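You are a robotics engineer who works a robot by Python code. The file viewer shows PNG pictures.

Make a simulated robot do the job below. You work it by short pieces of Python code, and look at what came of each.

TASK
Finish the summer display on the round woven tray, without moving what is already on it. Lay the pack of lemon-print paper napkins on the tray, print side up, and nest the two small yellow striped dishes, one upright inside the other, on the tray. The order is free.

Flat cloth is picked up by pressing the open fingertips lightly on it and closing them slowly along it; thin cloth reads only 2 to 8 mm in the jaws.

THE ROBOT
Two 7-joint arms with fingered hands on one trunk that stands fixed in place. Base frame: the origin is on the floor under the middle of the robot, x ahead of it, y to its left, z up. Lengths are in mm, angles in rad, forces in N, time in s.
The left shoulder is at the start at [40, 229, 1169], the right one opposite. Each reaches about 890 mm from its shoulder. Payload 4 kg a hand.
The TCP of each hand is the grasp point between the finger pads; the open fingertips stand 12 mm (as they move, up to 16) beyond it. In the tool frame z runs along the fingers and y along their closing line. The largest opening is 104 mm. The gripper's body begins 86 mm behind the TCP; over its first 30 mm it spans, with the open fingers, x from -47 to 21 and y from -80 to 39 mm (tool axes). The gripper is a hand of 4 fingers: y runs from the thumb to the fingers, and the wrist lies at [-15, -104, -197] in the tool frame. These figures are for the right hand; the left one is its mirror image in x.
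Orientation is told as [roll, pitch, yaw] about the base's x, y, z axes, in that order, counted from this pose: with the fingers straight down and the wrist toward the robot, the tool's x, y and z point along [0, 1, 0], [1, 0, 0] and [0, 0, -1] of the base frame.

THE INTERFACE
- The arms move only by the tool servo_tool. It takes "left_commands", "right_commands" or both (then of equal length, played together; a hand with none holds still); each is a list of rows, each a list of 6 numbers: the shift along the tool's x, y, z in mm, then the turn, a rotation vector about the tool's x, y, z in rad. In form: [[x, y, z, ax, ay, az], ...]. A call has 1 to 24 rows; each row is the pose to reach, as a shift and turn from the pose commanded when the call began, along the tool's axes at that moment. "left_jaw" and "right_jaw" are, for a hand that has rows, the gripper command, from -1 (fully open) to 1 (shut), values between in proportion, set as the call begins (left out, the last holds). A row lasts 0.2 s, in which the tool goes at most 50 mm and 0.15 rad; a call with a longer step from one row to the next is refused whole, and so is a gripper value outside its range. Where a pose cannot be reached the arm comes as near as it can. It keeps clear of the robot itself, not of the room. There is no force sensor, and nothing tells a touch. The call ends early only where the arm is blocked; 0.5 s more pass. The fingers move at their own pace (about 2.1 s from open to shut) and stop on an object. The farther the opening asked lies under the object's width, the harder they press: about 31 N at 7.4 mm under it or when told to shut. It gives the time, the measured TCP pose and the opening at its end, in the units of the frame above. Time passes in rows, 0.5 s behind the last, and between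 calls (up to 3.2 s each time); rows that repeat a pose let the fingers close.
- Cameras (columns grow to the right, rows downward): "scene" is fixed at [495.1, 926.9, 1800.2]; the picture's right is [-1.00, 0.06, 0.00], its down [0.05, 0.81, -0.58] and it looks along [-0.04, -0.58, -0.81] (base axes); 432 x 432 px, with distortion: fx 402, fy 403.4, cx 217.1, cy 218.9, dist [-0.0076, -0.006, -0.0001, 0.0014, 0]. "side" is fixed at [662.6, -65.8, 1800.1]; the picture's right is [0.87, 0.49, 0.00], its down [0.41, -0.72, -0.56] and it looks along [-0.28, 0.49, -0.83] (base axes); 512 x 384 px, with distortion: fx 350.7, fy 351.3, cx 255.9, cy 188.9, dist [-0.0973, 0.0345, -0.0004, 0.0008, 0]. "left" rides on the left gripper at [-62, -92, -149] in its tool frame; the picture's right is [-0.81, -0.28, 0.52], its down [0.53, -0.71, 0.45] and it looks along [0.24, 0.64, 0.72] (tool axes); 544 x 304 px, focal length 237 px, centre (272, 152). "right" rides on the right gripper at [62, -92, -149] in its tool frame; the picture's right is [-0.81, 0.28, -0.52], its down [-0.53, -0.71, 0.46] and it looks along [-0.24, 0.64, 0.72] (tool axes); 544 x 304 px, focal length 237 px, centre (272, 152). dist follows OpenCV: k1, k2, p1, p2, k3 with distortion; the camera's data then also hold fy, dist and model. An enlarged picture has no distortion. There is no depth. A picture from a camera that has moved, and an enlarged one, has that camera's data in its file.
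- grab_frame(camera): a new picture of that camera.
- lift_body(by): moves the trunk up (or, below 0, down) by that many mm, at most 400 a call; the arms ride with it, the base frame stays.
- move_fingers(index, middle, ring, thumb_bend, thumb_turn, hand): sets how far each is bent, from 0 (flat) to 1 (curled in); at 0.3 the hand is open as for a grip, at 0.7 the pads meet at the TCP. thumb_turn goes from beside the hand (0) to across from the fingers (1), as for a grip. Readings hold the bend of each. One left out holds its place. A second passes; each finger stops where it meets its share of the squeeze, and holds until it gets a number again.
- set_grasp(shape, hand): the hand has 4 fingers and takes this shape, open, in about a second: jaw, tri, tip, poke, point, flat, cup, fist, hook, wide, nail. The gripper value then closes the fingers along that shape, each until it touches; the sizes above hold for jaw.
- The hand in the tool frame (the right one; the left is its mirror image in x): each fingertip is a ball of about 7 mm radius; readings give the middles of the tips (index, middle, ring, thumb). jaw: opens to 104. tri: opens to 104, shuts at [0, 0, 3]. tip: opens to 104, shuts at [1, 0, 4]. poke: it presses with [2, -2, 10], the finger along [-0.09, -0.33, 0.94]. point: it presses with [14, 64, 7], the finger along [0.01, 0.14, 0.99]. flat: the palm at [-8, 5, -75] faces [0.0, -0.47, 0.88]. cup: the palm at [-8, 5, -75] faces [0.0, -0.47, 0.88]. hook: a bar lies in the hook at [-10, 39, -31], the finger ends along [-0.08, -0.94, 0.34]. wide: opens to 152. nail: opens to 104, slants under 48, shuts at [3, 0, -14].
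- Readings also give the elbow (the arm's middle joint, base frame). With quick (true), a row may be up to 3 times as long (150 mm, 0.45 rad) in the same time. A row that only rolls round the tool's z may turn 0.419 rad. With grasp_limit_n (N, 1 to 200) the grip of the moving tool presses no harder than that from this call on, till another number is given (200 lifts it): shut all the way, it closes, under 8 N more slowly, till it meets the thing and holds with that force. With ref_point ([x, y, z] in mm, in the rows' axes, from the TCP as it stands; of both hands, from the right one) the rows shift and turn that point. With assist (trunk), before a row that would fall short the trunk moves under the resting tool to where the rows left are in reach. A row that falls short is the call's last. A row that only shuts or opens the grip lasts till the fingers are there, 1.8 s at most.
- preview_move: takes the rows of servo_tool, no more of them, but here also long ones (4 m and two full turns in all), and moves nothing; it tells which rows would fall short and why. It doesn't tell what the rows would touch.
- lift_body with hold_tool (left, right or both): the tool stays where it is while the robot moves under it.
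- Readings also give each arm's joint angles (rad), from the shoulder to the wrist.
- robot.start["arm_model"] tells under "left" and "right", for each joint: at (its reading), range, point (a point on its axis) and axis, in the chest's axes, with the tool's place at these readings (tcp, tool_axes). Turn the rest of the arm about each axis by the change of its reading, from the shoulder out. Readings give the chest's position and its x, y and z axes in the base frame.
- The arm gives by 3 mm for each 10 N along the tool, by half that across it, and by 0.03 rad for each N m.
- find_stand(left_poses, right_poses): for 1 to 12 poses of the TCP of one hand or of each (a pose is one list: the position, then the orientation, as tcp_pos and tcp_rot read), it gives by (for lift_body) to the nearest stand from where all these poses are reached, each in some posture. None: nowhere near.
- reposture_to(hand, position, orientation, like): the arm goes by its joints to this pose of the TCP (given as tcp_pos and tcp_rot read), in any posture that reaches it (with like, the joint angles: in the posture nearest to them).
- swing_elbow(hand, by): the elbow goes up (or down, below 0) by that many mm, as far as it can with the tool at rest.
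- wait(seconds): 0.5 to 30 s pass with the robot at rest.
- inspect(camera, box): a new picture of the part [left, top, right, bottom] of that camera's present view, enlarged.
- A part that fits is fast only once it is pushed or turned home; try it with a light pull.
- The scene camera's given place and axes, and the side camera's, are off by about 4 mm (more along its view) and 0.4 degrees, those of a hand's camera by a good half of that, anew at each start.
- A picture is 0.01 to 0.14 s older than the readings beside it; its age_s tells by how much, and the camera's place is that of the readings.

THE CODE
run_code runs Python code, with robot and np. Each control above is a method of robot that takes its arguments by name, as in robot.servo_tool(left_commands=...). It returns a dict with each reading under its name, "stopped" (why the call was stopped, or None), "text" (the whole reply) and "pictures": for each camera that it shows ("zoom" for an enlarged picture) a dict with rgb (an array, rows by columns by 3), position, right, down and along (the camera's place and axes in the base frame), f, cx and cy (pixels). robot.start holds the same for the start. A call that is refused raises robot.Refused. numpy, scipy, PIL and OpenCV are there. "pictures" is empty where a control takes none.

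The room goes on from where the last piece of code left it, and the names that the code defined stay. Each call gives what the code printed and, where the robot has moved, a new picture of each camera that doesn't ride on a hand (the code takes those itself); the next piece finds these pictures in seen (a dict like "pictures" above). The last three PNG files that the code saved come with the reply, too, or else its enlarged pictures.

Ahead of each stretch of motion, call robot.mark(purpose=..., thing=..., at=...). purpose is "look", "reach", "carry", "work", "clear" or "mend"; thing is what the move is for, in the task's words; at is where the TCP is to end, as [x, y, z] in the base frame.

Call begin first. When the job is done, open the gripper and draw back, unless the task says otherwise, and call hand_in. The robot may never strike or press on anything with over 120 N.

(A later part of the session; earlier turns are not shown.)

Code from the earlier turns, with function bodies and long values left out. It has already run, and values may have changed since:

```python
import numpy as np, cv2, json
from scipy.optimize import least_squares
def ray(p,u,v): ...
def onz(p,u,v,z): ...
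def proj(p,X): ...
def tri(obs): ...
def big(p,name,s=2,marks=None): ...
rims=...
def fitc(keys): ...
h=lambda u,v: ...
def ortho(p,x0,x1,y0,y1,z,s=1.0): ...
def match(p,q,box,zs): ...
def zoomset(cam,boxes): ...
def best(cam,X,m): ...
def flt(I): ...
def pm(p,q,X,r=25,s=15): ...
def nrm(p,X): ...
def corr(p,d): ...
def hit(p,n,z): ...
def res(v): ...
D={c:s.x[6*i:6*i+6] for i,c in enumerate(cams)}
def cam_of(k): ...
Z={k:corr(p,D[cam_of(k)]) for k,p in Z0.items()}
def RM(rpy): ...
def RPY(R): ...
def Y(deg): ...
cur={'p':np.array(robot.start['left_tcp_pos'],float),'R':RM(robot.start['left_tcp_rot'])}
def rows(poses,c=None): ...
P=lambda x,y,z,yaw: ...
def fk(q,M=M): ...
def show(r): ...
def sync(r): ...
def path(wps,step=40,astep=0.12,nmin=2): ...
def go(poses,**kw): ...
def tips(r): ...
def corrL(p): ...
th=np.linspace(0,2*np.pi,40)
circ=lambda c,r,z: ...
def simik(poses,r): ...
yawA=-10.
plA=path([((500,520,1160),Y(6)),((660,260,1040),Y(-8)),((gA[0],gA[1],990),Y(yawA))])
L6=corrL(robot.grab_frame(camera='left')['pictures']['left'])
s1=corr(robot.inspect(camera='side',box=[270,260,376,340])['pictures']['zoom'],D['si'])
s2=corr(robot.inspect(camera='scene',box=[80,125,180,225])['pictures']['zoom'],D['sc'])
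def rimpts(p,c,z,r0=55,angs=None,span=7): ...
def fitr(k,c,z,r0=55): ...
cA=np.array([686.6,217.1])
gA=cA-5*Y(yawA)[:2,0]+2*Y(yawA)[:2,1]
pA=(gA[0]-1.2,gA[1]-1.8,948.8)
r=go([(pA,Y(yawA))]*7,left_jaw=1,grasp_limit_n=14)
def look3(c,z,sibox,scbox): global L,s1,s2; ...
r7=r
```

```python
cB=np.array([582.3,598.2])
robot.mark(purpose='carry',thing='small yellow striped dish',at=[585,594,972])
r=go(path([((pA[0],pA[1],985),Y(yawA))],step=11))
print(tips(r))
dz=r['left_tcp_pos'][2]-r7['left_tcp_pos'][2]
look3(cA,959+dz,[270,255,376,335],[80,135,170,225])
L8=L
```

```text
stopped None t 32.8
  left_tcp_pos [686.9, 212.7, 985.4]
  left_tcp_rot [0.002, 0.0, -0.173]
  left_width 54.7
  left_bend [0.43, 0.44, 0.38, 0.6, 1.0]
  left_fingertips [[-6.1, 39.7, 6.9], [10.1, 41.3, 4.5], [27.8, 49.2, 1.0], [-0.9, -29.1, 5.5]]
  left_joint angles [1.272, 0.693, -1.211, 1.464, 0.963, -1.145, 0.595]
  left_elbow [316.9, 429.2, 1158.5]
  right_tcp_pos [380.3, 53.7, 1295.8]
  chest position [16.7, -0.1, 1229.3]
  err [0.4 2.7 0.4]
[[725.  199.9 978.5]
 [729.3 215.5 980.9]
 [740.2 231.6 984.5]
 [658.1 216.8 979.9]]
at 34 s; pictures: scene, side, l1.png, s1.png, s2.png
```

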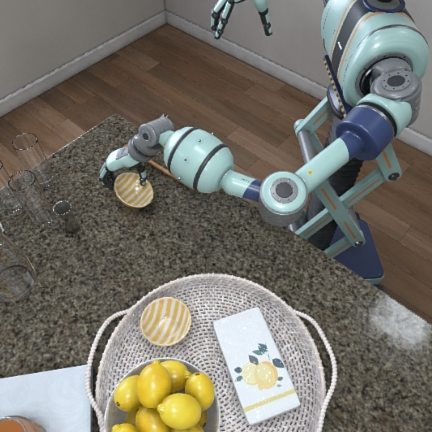

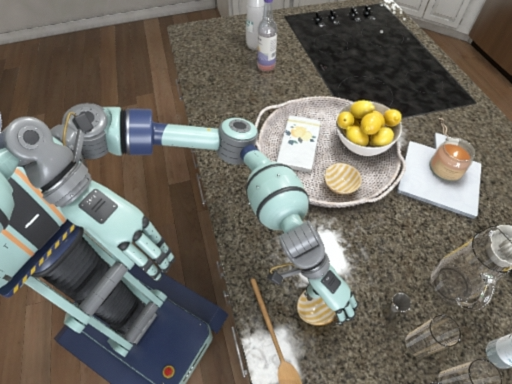

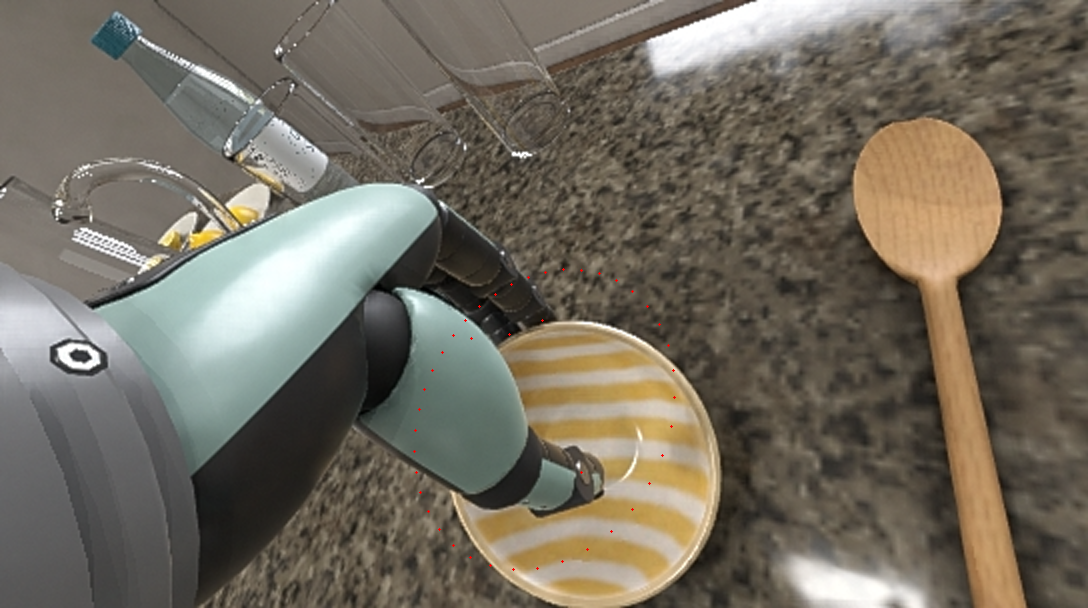

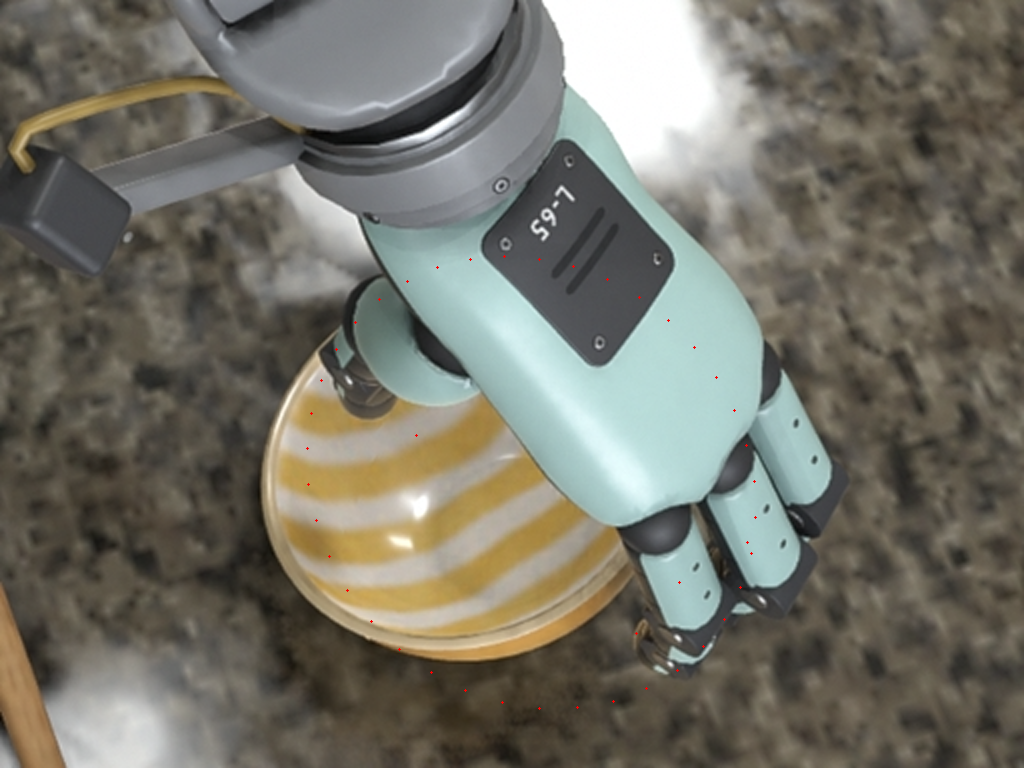

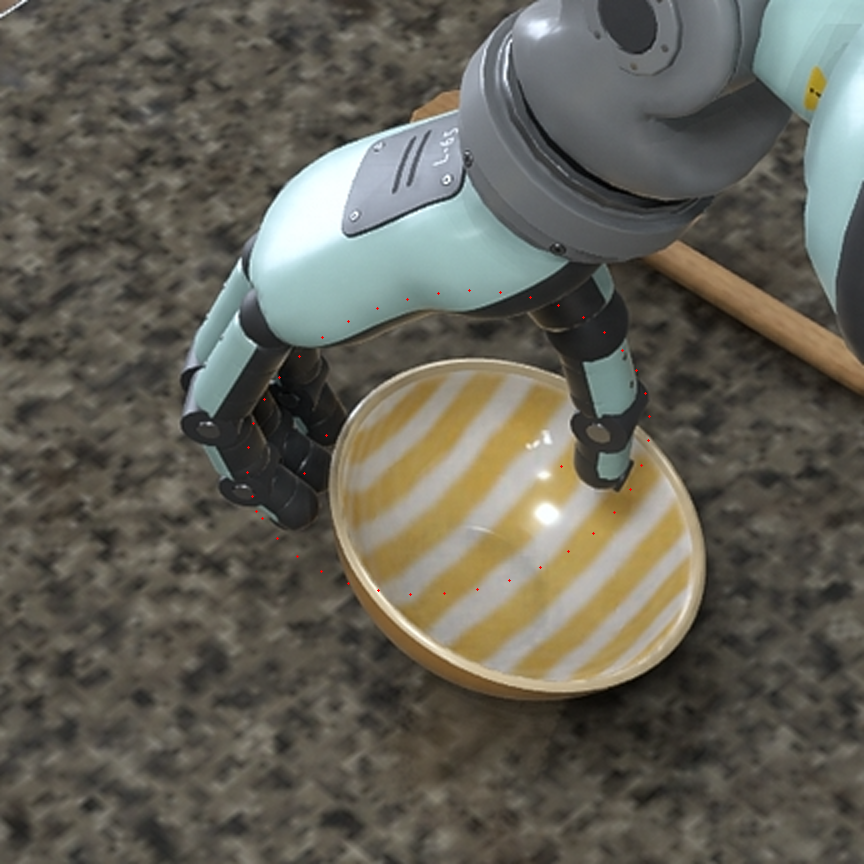

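```python
q=robot.grab_frame(camera='left')
print(q['text'])
print(q.keys())
L=corrL(q['pictures']['left']);big(L,'l1.png',2)
s1=corr(robot.inspect(camera='side',box=[265,255,371,335])['pictures']['zoom'],D['si']);big(s1,'s1.png',2)
s2=corr(robot.inspect(camera='scene',box=[90,140,180,230])['pictures']['zoom'],D['sc']);big(s2,'s2.png',2)
```

```text
taken
dict_keys(['stopped', 'text', 'taken', 'pictures'])
at 37 s; pictures: l1.png, s1.png, s2.png
```

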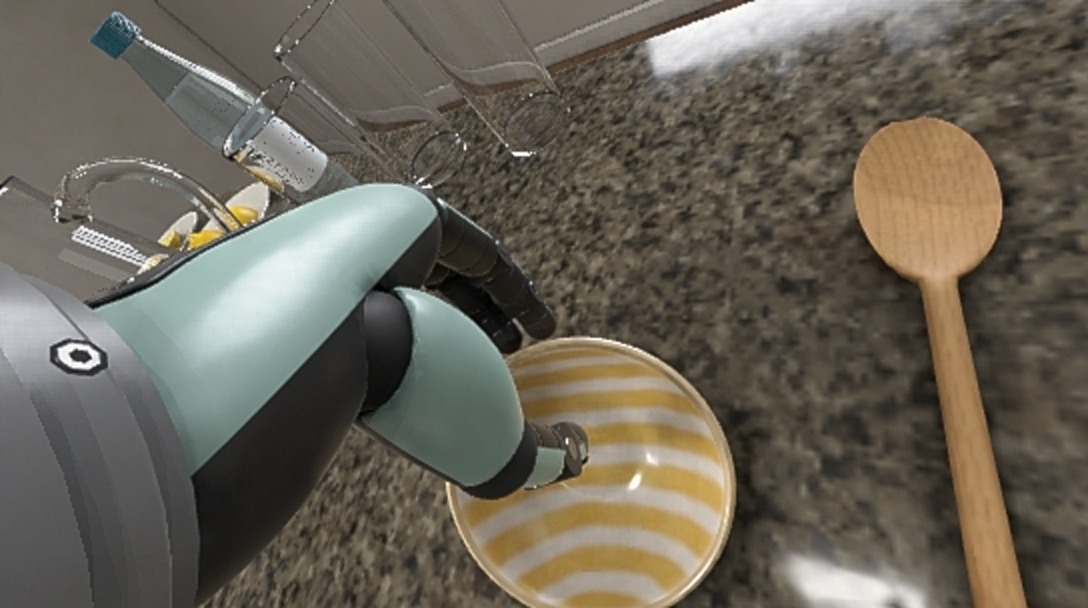

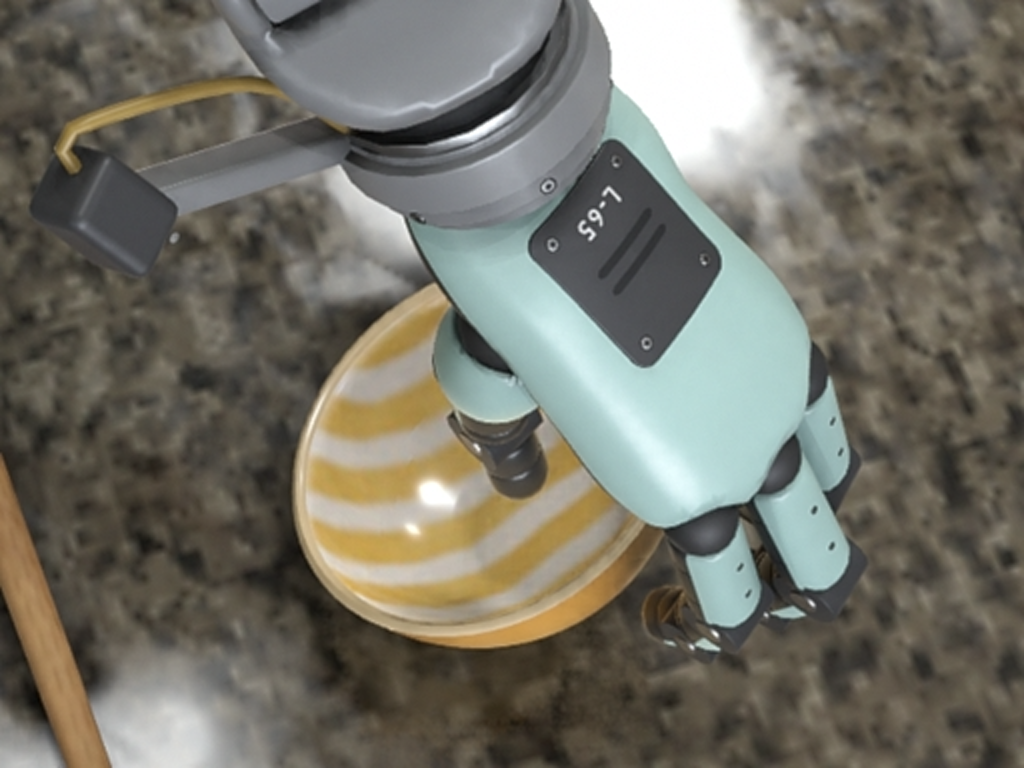

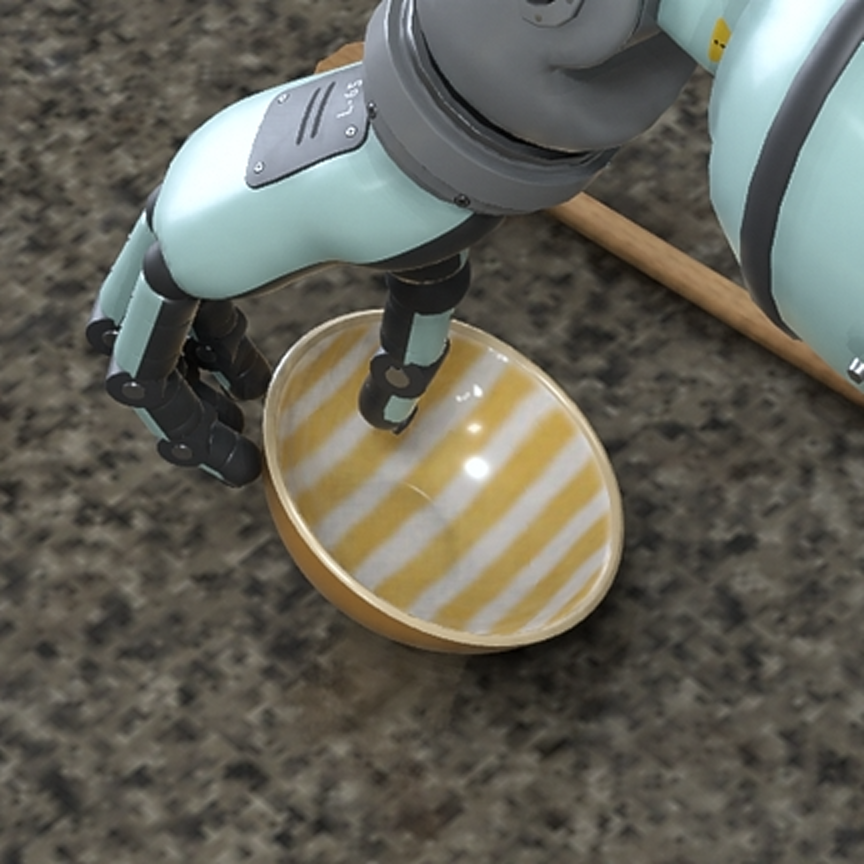

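```python
robot.mark(purpose='mend',thing='small yellow striped dish',at=[687,213,985])
r=robot.set_grasp(shape='tri',hand='left');show(r)
print(tips(r))
```

```text
stopped None t 37.5
  left_tcp_pos [686.9, 212.7, 985.2]
  left_tcp_rot [0.002, 0.0, -0.173]
  left_width 98.5
  left_bend [0.33, 0.3, 0.93, 0.33, 0.98]
  left_fingertips [[-7.5, 54.1, 3.8], [8.1, 59.1, 4.1], [24.9, -7.0, -51.8], [-0.8, -57.3, 2.5]]
  left_joint angles [1.271, 0.693, -1.213, 1.464, 0.963, -1.145, 0.597]
  left_elbow [316.9, 429.2, 1158.5]
  right_tcp_pos [380.2, 53.7, 1295.9]
  chest position [16.7, -0.1, 1229.3]
[[ 738.9  196.   981.4]
 [ 746.5  210.5  981.1]
 [ 684.3  238.3 1037. ]
 [ 630.3  221.8  982.7]]
at 38 s; pictures: scene, side
```

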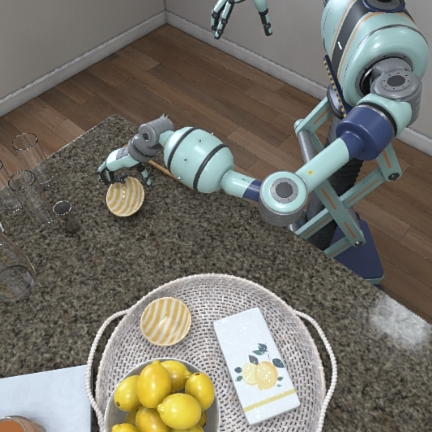

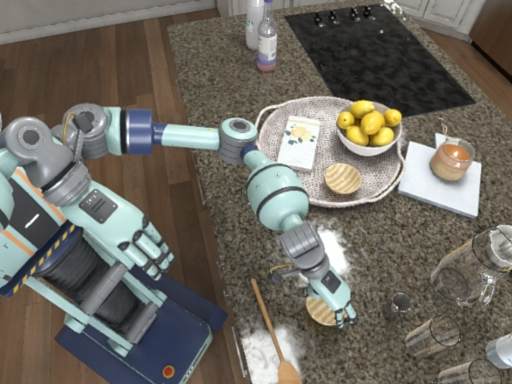

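```python
L=corrL(robot.grab_frame(camera='left')['pictures']['left']);big(L,'l1.png',2,proj(L,tips(r)))
s1=corr(robot.inspect(camera='side',box=[265,255,371,335])['pictures']['zoom'],D['si']);big(s1,'s1.png',2,proj(s1,tips(r)))
s2=corr(robot.inspect(camera='scene',box=[90,140,180,230])['pictures']['zoom'],D['sc']);big(s2,'s2.png',2,proj(s2,tips(r)))
```

```text
at 38 s; pictures: l1.png, s1.png, s2.png
```

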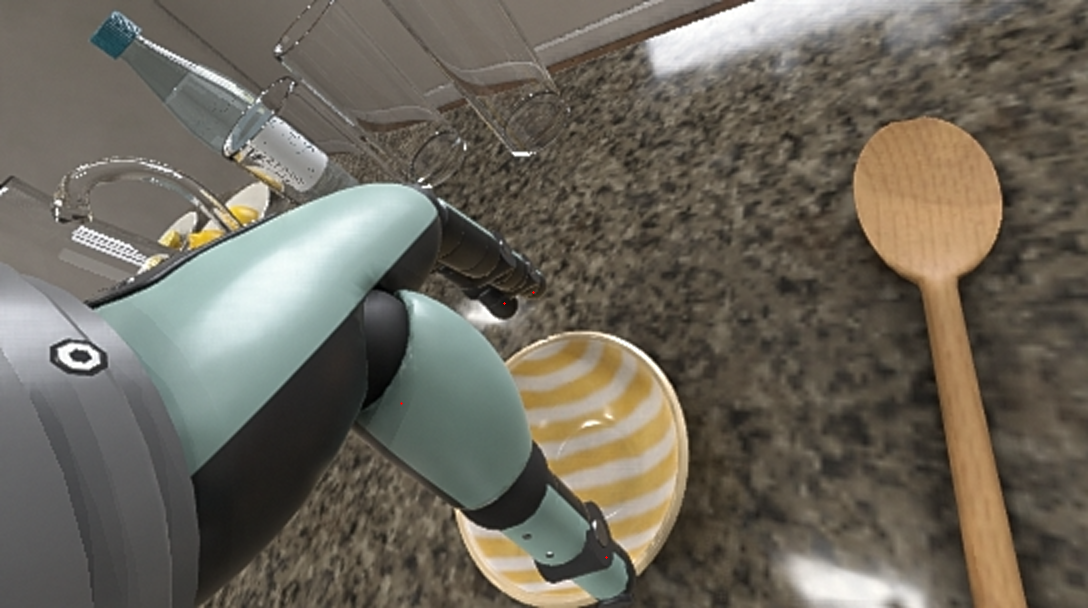

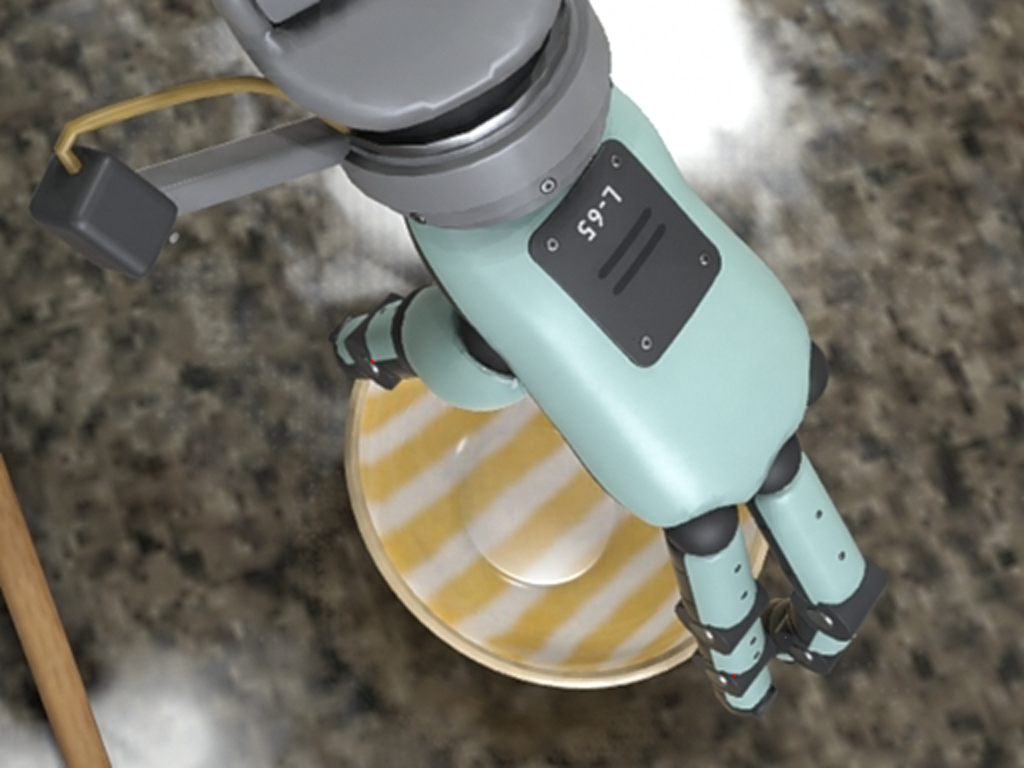

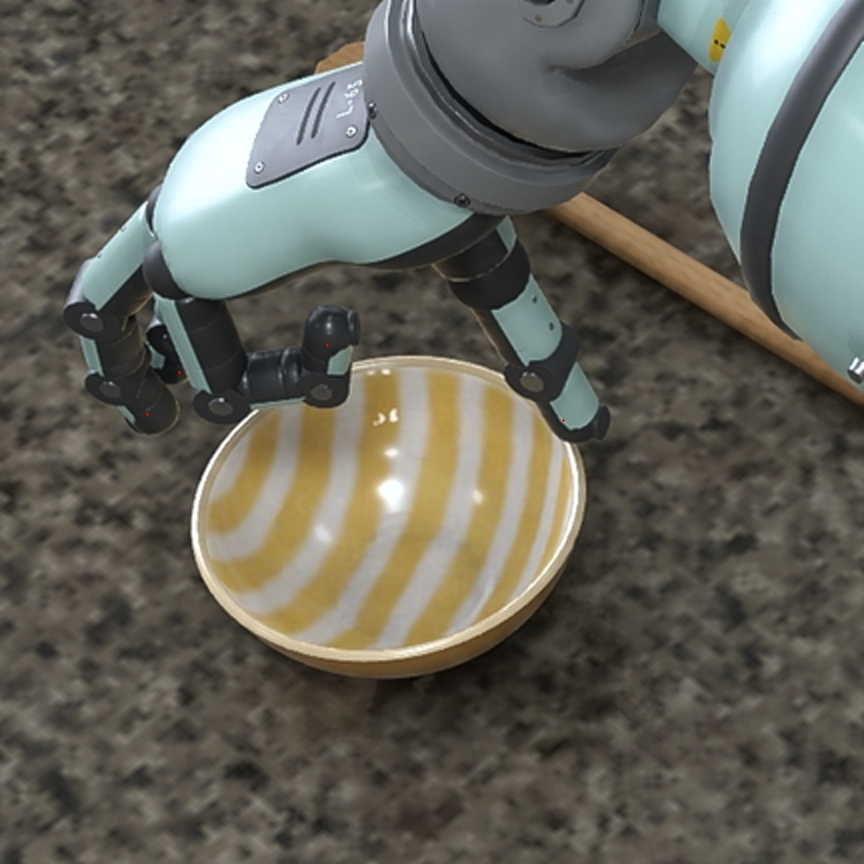

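```python
Z['LA3']=corrL(robot.grab_frame(camera='left')['pictures']['left'])
Z['siA3']=corr(robot.inspect(camera='side',box=[265,255,371,335])['pictures']['zoom'],D['si'])
Z['scA3']=corr(robot.inspect(camera='scene',box=[90,140,180,230])['pictures']['zoom'],D['sc'])
print('still?',np.abs(Z['scA3']['rgb'].astype(int)-s2['rgb']).mean())
rims['LA3']=[h(*q) for q in [(520,349),(580,331),(640,351),(675,395),(688,455),(675,520),(650,565),(510,594),(470,550)]]
rims['siA3']=[h(*q) for q in [(346,450),(354,520),(392,595),(450,648),(520,679),(590,688),(660,674),(352,400)]]
rims['scA3']=[h(*q) for q in [(192,520),(202,470),(232,424),(400,356),(470,364),(584,470),(578,530),(530,600),(450,650),(370,662),(290,650),(220,600)]]
fa=fitc(['scA3','siA3','LA3']);print(fa); cA=fa[0][:2]
print(fitr('LA3',cA,959))
# wall profile from dish B's outline
rims['LB']=[h(*q) for q in [(283,465),(292,410),(330,335),(400,250),(480,180),(560,122),(640,90),(690,97),(707,135),(300,508),(335,517)]]
fb=fitc(['scB','siB','LB']);print(fb); cB=fb[0][:2]; zB=fb[0][2]
sil=[h(*q) for q in [(350,528),(380,541),(420,552),(460,557),(500,555),(540,546),(580,532),(620,508),(660,472),(690,430),(712,385),(727,335),(734,285),(733,240),(726,195),(716,160)]]
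for d in (2,4,6,8,10,12,14,16,20,24,28,32,36,40):
    rr=[np.hypot(*(onz(Z['LB'],u,v,zB-d)[:2]-cB)) for u,v in sil]
    print(d,round(min(rr),1),int(np.argmin(rr)))
```

```text
still? 0.8035354509602195
(array([682.3, 229.1, 958.9,  55.2]), np.float64(1.594707125170423))
(array([681.5, 228.9, 959. ]), np.float64(1.104990038982315), 9)
(array([582.5, 598. , 969.5,  54.9]), np.float64(2.044652927929306))
2 57.0 0
4 54.6 0
6 52.7 0
8 51.4 0
10 50.6 0
12 50.4 1
14 49.0 1
16 48.3 1
20 45.9 2
24 43.5 3
28 40.0 3
32 35.4 4
36 29.7 5
40 22.8 7
at 38 s; pictures: 123_zoom.png, 124_zoom.png
```

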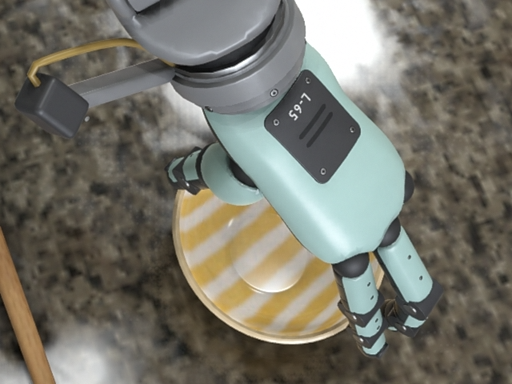

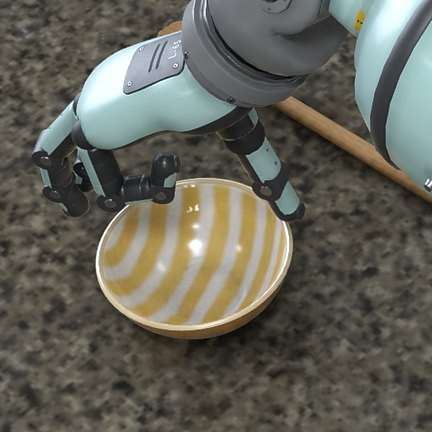

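```python
cA=np.array([681.8,229.0]); zA=959.0
def YP(yaw,p): return RM([0,np.radians(-p),np.radians(yaw)])
pit=27.; RA=YP(yawA,pit); uA=Y(yawA)[:,1]
PA=np.r_[cA,zA-11]-48.7*uA
TA=PA-3.5*RA[:,2]
off=np.array([0.6,2.2,0.5])
pre=TA-32*RA[:,2]
print(TA,pre)
pl=path([(((cur['p'][0]+pre[0])/2,(cur['p'][1]+pre[1])/2,990),YP(yawA,pit/2)),(pre-off,RA)],step=25,astep=0.09)
print(len(pl),robot.preview_move(left_commands=rows(pl+[(TA,RA)]))['text'])
robot.mark(purpose='mend',thing='small yellow striped dish',at=[float(v) for v in TA])
r=go(pl,left_jaw=0.35)
if r['stopped']: sync(r)
print(tips(r))
look3(cA,zA,[255,245,361,325],[95,140,195,240])
```

```text
[632.3 237.7 951.1] [618.  240.3 979.6]
7 every row is in reach
left fingertips at the last pose, as now bent (base frame): [[684.0, 222.0, 975.0], [688.0, 238.0, 975.0], [607.0, 269.0, 997.0], [582.0, 248.0, 923.0]]
stopped None t 40.3
  left_tcp_pos [618.1, 239.3, 980.7]
  left_tcp_rot [0.008, -0.47, -0.172]
  left_width 34.3
  left_bend [0.59, 0.58, 0.96, 0.56, 1.0]
  left_fingertips [[-9.0, 22.0, 2.7], [9.3, 21.4, 3.7], [24.3, -7.8, -56.6], [-0.2, -24.6, 2.7]]
  left_joint angles [0.911, 1.038, -1.115, 2.009, 0.284, -0.841, 1.098]
  left_elbow [203.6, 510.1, 1121.5]
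  right_tcp_pos [380.5, 53.7, 1295.7]
  chest position [17.7, 0.2, 1229.8]
  err [0.7 1.2 1.6]
[[ 637.1  226.9  988.2]
 [ 640.1  244.9  987.2]
 [ 590.   268.4 1027.8]
 [ 597.7  242.7  967.2]]
at 40 s; pictures: scene, side, l1.png, s1.png, s2.png
```

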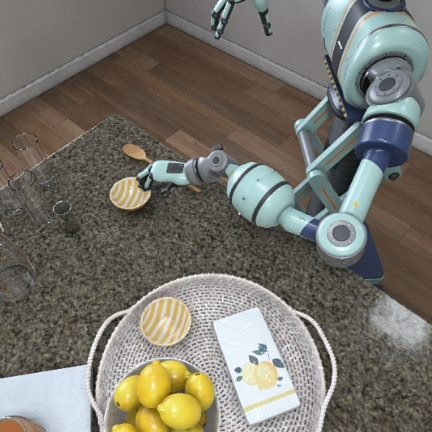

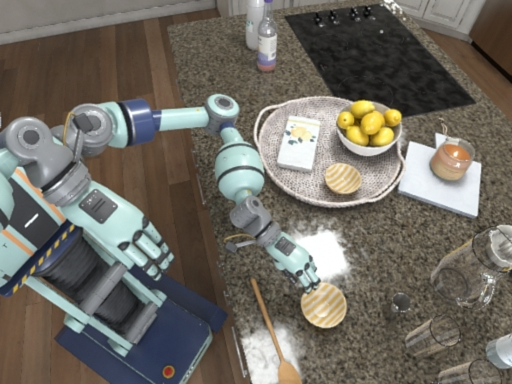

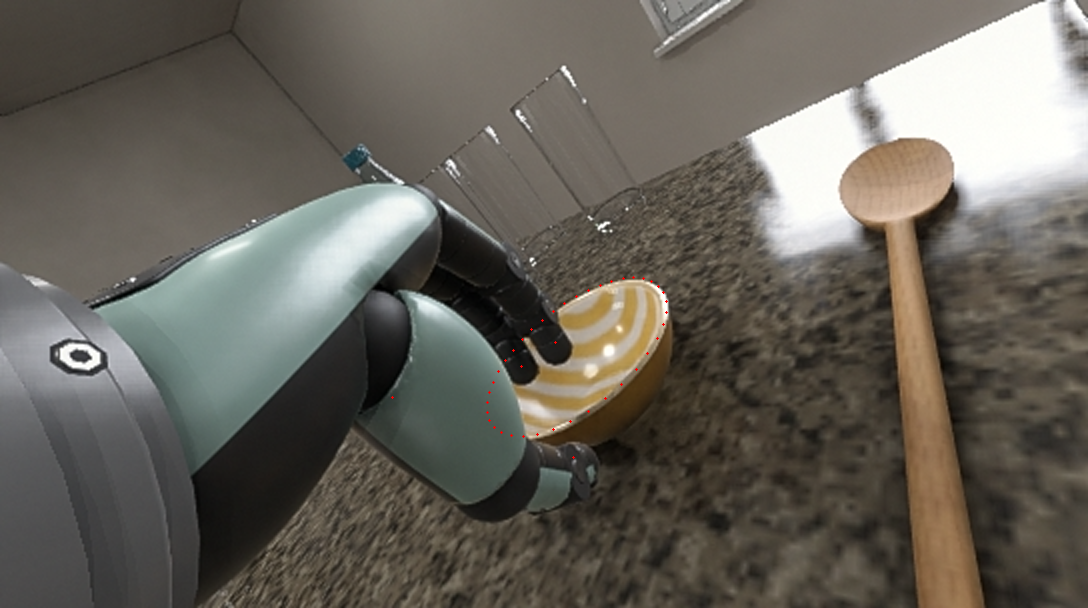

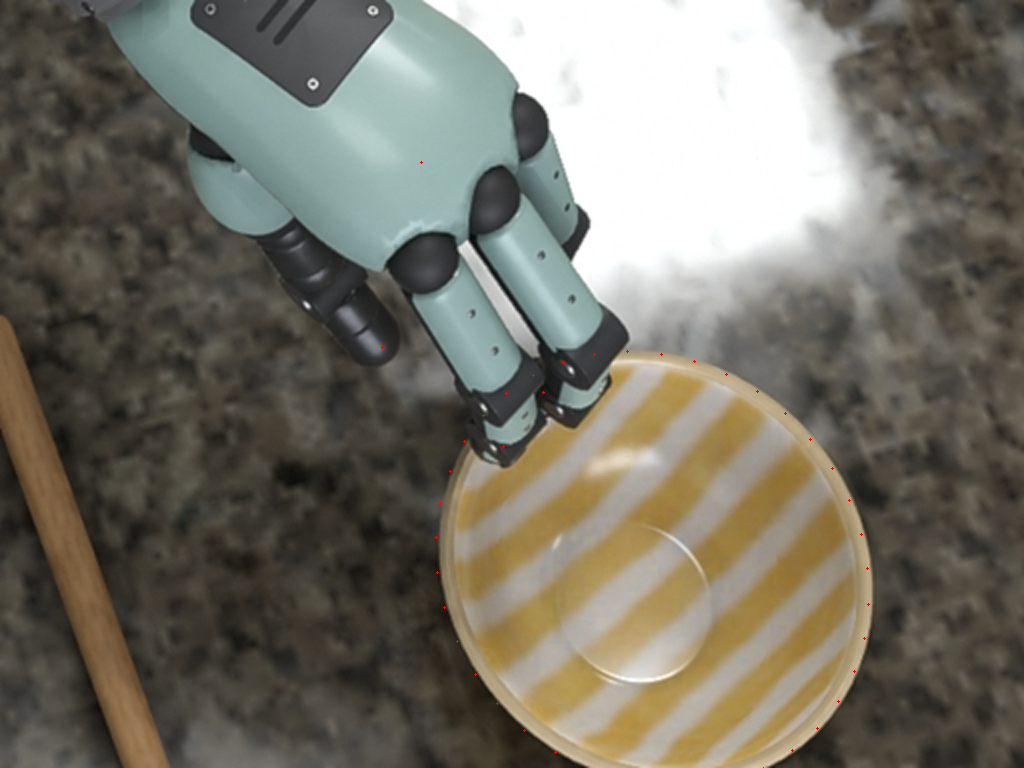

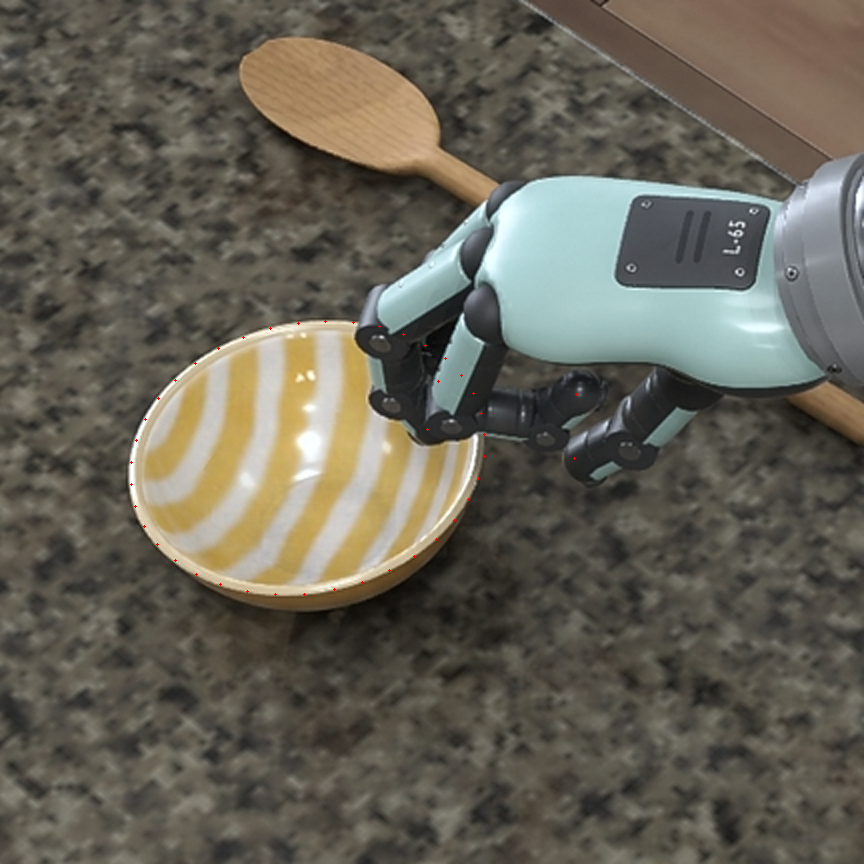

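```python
off=np.array([0.6,1.3,1.0])
r=go(path([(TA-off,RA)],step=14))
assert not r['stopped']
print(tips(r))
r=go([(TA-off,RA)]*6,left_jaw=1,grasp_limit_n=30)
print(tips(r))
look3(cA,zA,[262,255,368,335],[95,145,185,235])
L9=L;r9=r
```

```text
stopped None t 41.4
  left_tcp_pos [631.8, 240.1, 951.1]
  left_tcp_rot [0.007, -0.471, -0.172]
  left_width 32.8
  left_bend [0.56, 0.57, 0.95, 0.58, 1.0]
  left_fingertips [[-9.2, 24.1, 4.7], [8.3, 23.8, 4.1], [24.3, -7.8, -56.6], [-0.2, -24.6, 2.7]]
  left_joint angles [0.869, 0.986, -1.117, 1.92, 0.23, -0.785, 1.101]
  left_elbow [211.3, 499.8, 1102.1]
  right_tcp_pos [380.4, 53.8, 1295.8]
  chest position [17.7, 0.2, 1229.8]
  err [0.1 3.7 1. ]
[[653.5 227.  957.8]
 [655.9 244.4 958.3]
 [603.7 269.2 998.1]
 [611.4 243.5 937.5]]
stopped None t 44.0
  left_tcp_pos [634.3, 238.4, 951.9]
  left_tcp_rot [0.006, -0.471, -0.168]
  left_width 0.0
  left_bend [0.7, 0.7, 1.0, 0.71, 1.0]
  left_fingertips [[-9.0, 4.9, 3.8], [8.9, 6.8, 3.2], [25.4, -6.5, -63.1], [1.5, -6.1, 3.1]]
  left_joint angles [0.869, 0.984, -1.117, 1.918, 0.229, -0.785, 1.103]
  left_elbow [212.7, 498.0, 1101.4]
  right_tcp_pos [380.3, 53.7, 1295.8]
  chest position [17.6, 0.2, 1229.8]
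  err [2.6 2.  1.8]
[[ 638.8  228.5  950.7]
 [ 643.2  245.9  952.2]
 [ 604.5  268.8 1005.3]
 [ 630.6  240.6  946.4]]
at 44 s; pictures: scene, side, l1.png, s1.png, s2.png
```

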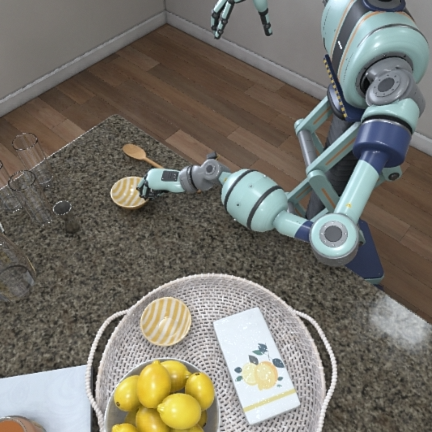

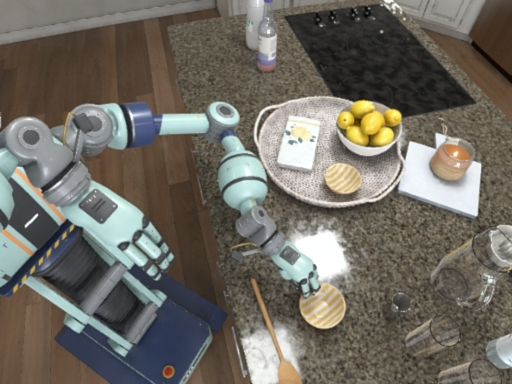

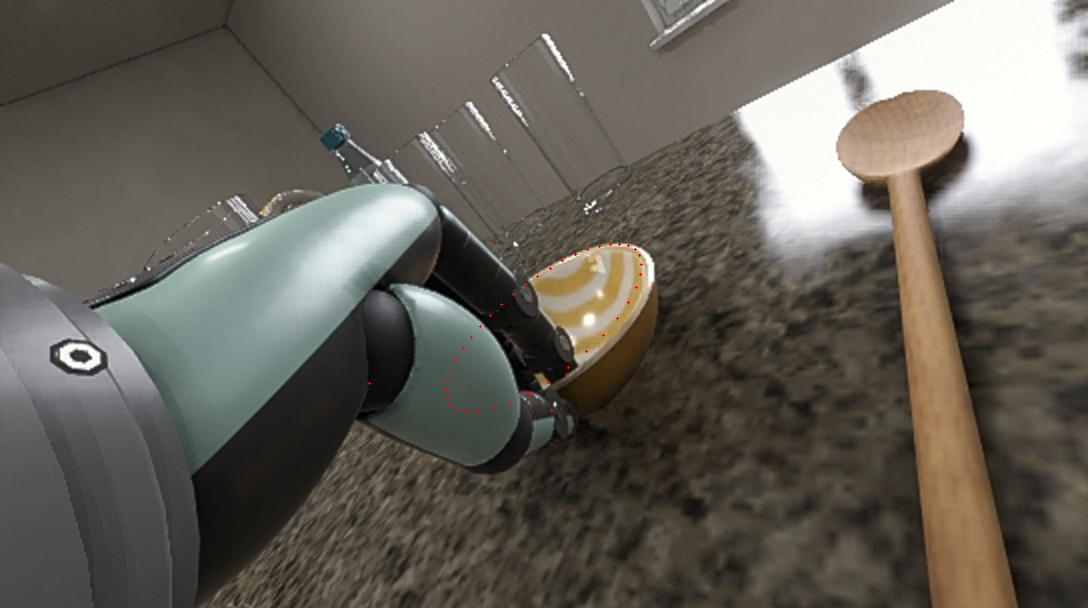

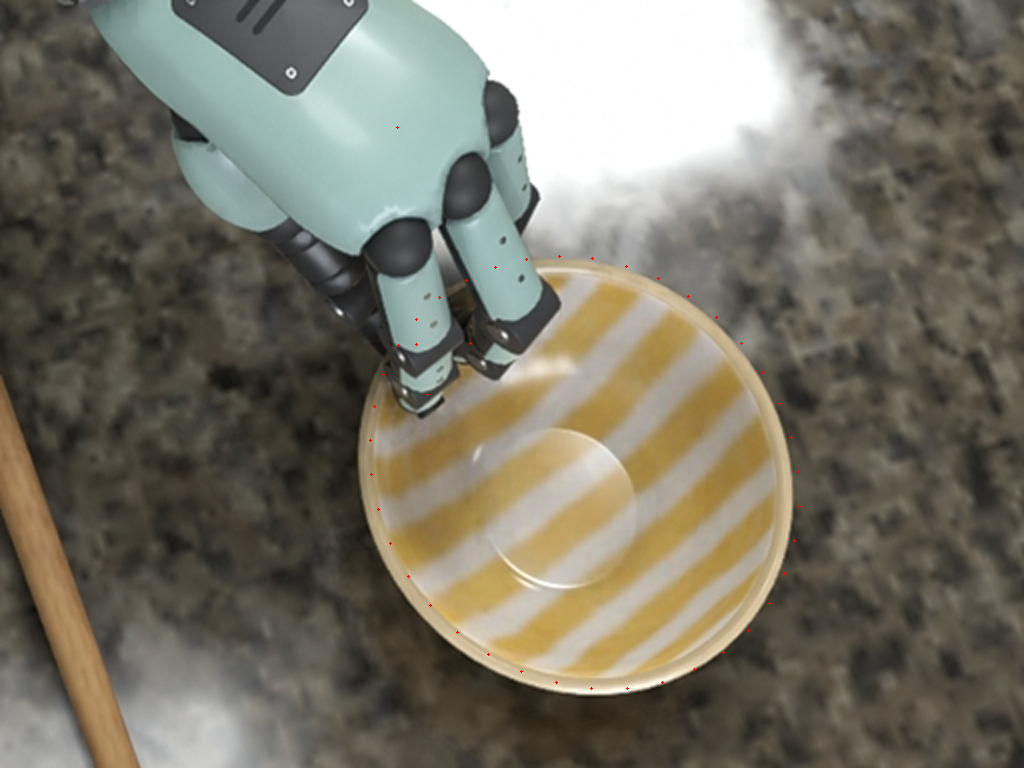

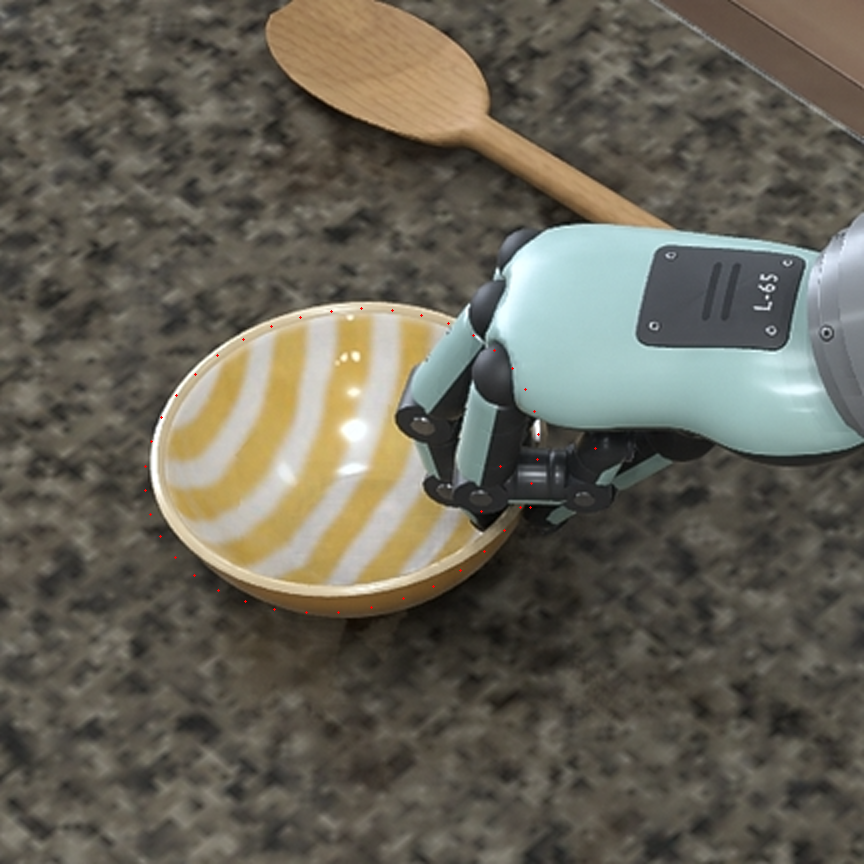

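```python
robot.mark(purpose='carry',thing='small yellow striped dish',at=[534,588,982])
r=go(path([(TA-off+[0,0,22],RA)],step=8))
print(tips(r))
look3(cA,zA+22,[262,250,368,330],[95,140,185,230])
```

```text
stopped None t 45.1
  left_tcp_pos [633.4, 239.2, 972.8]
  left_tcp_rot [0.006, -0.468, -0.169]
  left_width 0.0
  left_bend [0.7, 0.7, 1.0, 0.71, 1.0]
  left_fingertips [[-9.0, 4.9, 3.8], [9.9, 6.7, 4.4], [25.5, -4.4, -65.0], [1.2, -5.8, 1.8]]
  left_joint angles [0.909, 0.998, -1.11, 1.948, 0.29, -0.82, 1.07]
  left_elbow [212.6, 503.6, 1115.4]
  right_tcp_pos [380.5, 53.8, 1295.8]
  chest position [17.7, 0.3, 1229.8]
  err [1.7 2.8 0.7]
[[ 637.9  229.3  971.6]
 [ 642.9  247.6  971.9]
 [ 604.8  269.6 1029. ]
 [ 629.3  241.1  968.6]]
at 45 s; pictures: scene, side, l1.png, s1.png, s2.png
```

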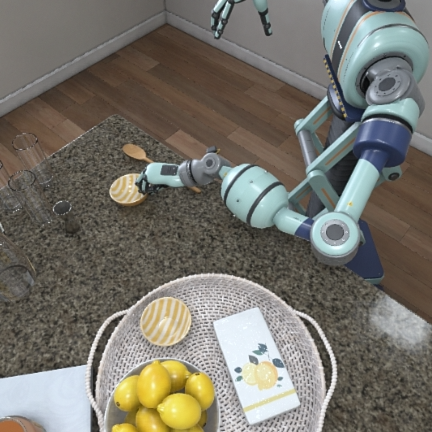

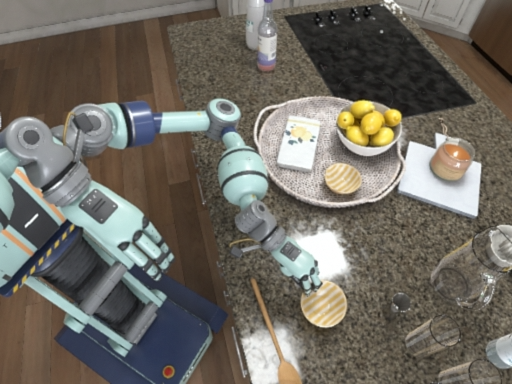

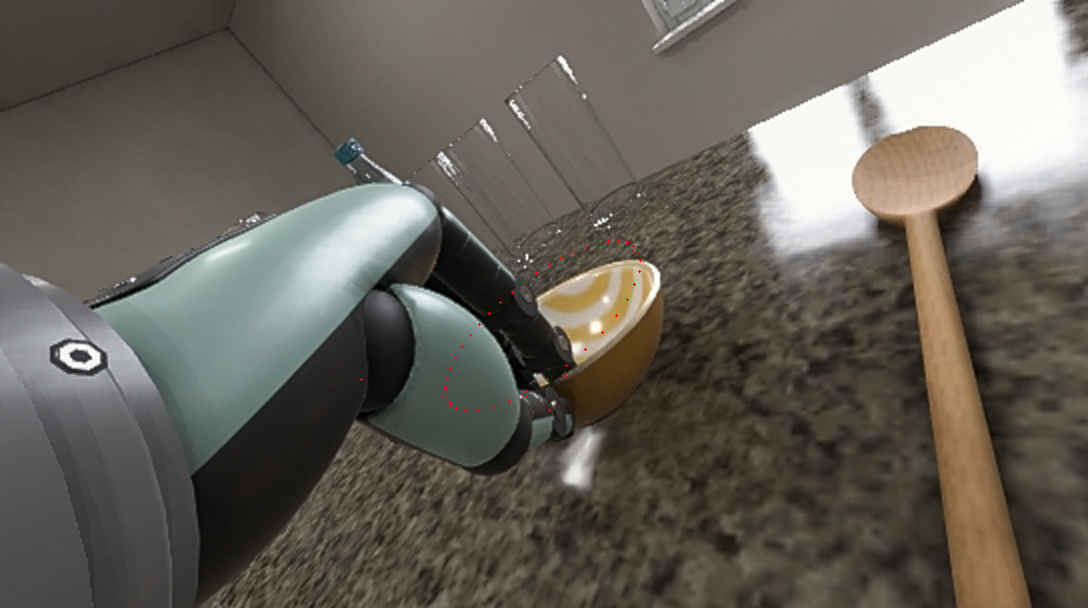

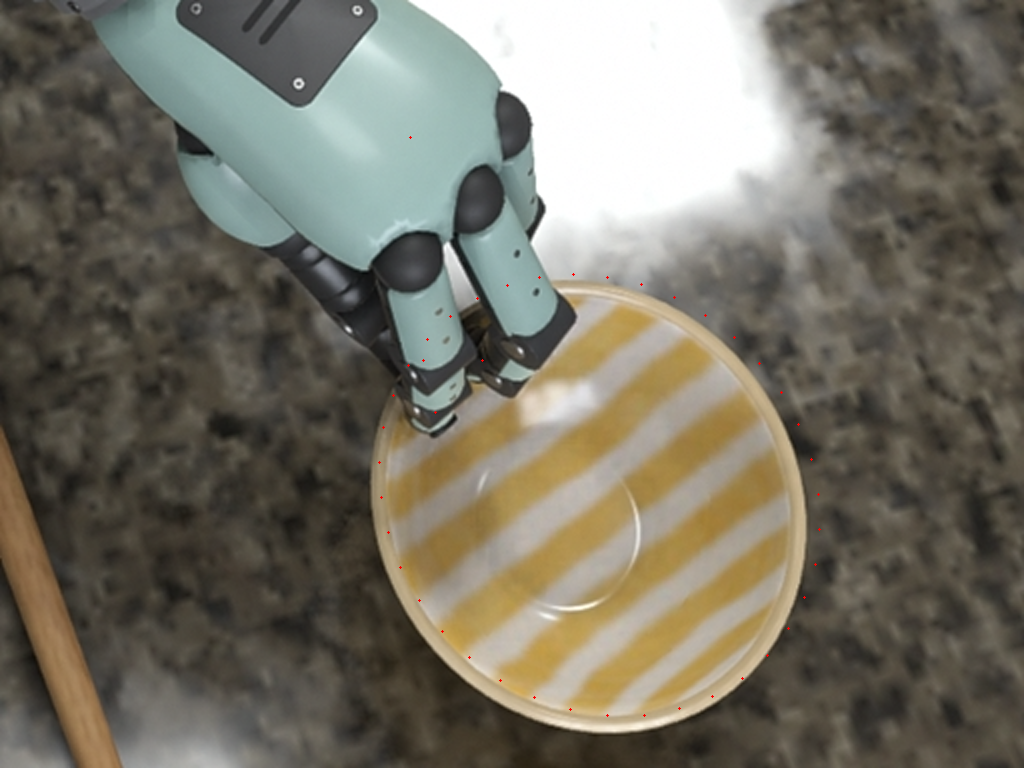

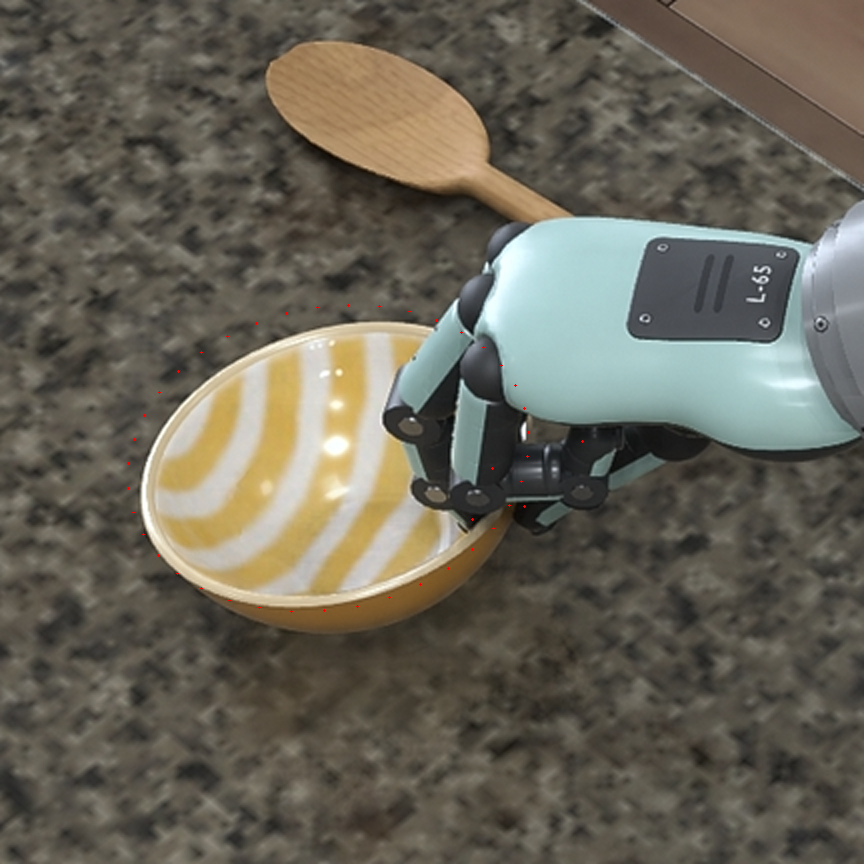

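```python
def nvec(a,b): 
    n=np.array([a,b,1.]); return n/np.linalg.norm(n)
def fit3(obs,q0,r0=55.1):
    def f(q):
        n=nvec(*q[3:]); out=[]
        for p,pts in obs:
            for u,v in pts:
                o,d=ray(p,u,v)
                # distance in the picture plane (mm) between ray and circle
                e1=np.cross(n,[0,1,0]);e1/=np.linalg.norm(e1);e2=np.cross(n,e1)
                t=np.linspace(0,2*np.pi,720); C=q[:3]+(r0-1.8)*(np.outer(np.cos(t),e1)+np.outer(np.sin(t),e2))
                dist=np.linalg.norm(np.cross(C-o,d),axis=1).min()
                X=o+d*((q[:3]-o)@n)/(d@n); sg=np.sign(np.linalg.norm(X-q[:3])-(r0-1.8))
                out.append(sg*dist-1.8)
        return out
    s=least_squares(f,q0,loss='soft_l1',f_scale=.7,x_scale=[1,1,1,.02,.02],diff_step=None)
    return s.x,np.abs(s.fun).max()
def circ3(q,r0=55):
    n=nvec(*q[3:]);e1=np.cross(n,[0,1,0]);e1/=np.linalg.norm(e1);e2=np.cross(n,e1)
    return q[:3]+r0*(np.outer(np.cos(th),e1)+np.outer(np.sin(th),e2))
H=lambda l:[h(*q) for q in l]
obs=[(L,H([(540,295),(580,274),(630,260),(655,264),(662,285)])),
(s1,H([(371,490),(380,560),(410,630),(470,693),(540,724),(615,733),(700,711),(770,650),(802,570),(806,510),(790,430),(750,360),(690,309),(630,286),(570,280),(380,420)])),
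(s2,H([(141,495),(150,450),(185,397),(240,355),(300,330),(370,321),(430,326),(160,553),(210,592),(290,608),(380,590),(450,556)]))]
qA,e=fit3(obs,[680,227,972,.15,0.]);print(qA[:3],np.degrees(np.arctan(qA[3:])),e)
old=s2['rgb'].astype(int)
s2n=robot.inspect(camera='scene',box=[95,140,185,230])['pictures']['zoom']
print('change',np.abs(s2n['rgb']-old).mean())
big(corr(s2n,D['sc']),'s2.png',2,proj(s2,circ3(qA)))
Rm=RM(r['left_tcp_rot']);pm_=np.array(r['left_tcp_pos'])
print('in tool',Rm.T@(qA[:3]-pm_),(Rm.T@nvec(*qA[3:])).round(3).tolist())
```

```text
[681.  226.3 975.2] [ 5.9 -6.3] 2.4428366245149373
change 0.8072916666666666
in tool [-4.8 44.9 20. ] [-0.085, 0.553, -0.829]
at 45 s; pictures: s2.png
```

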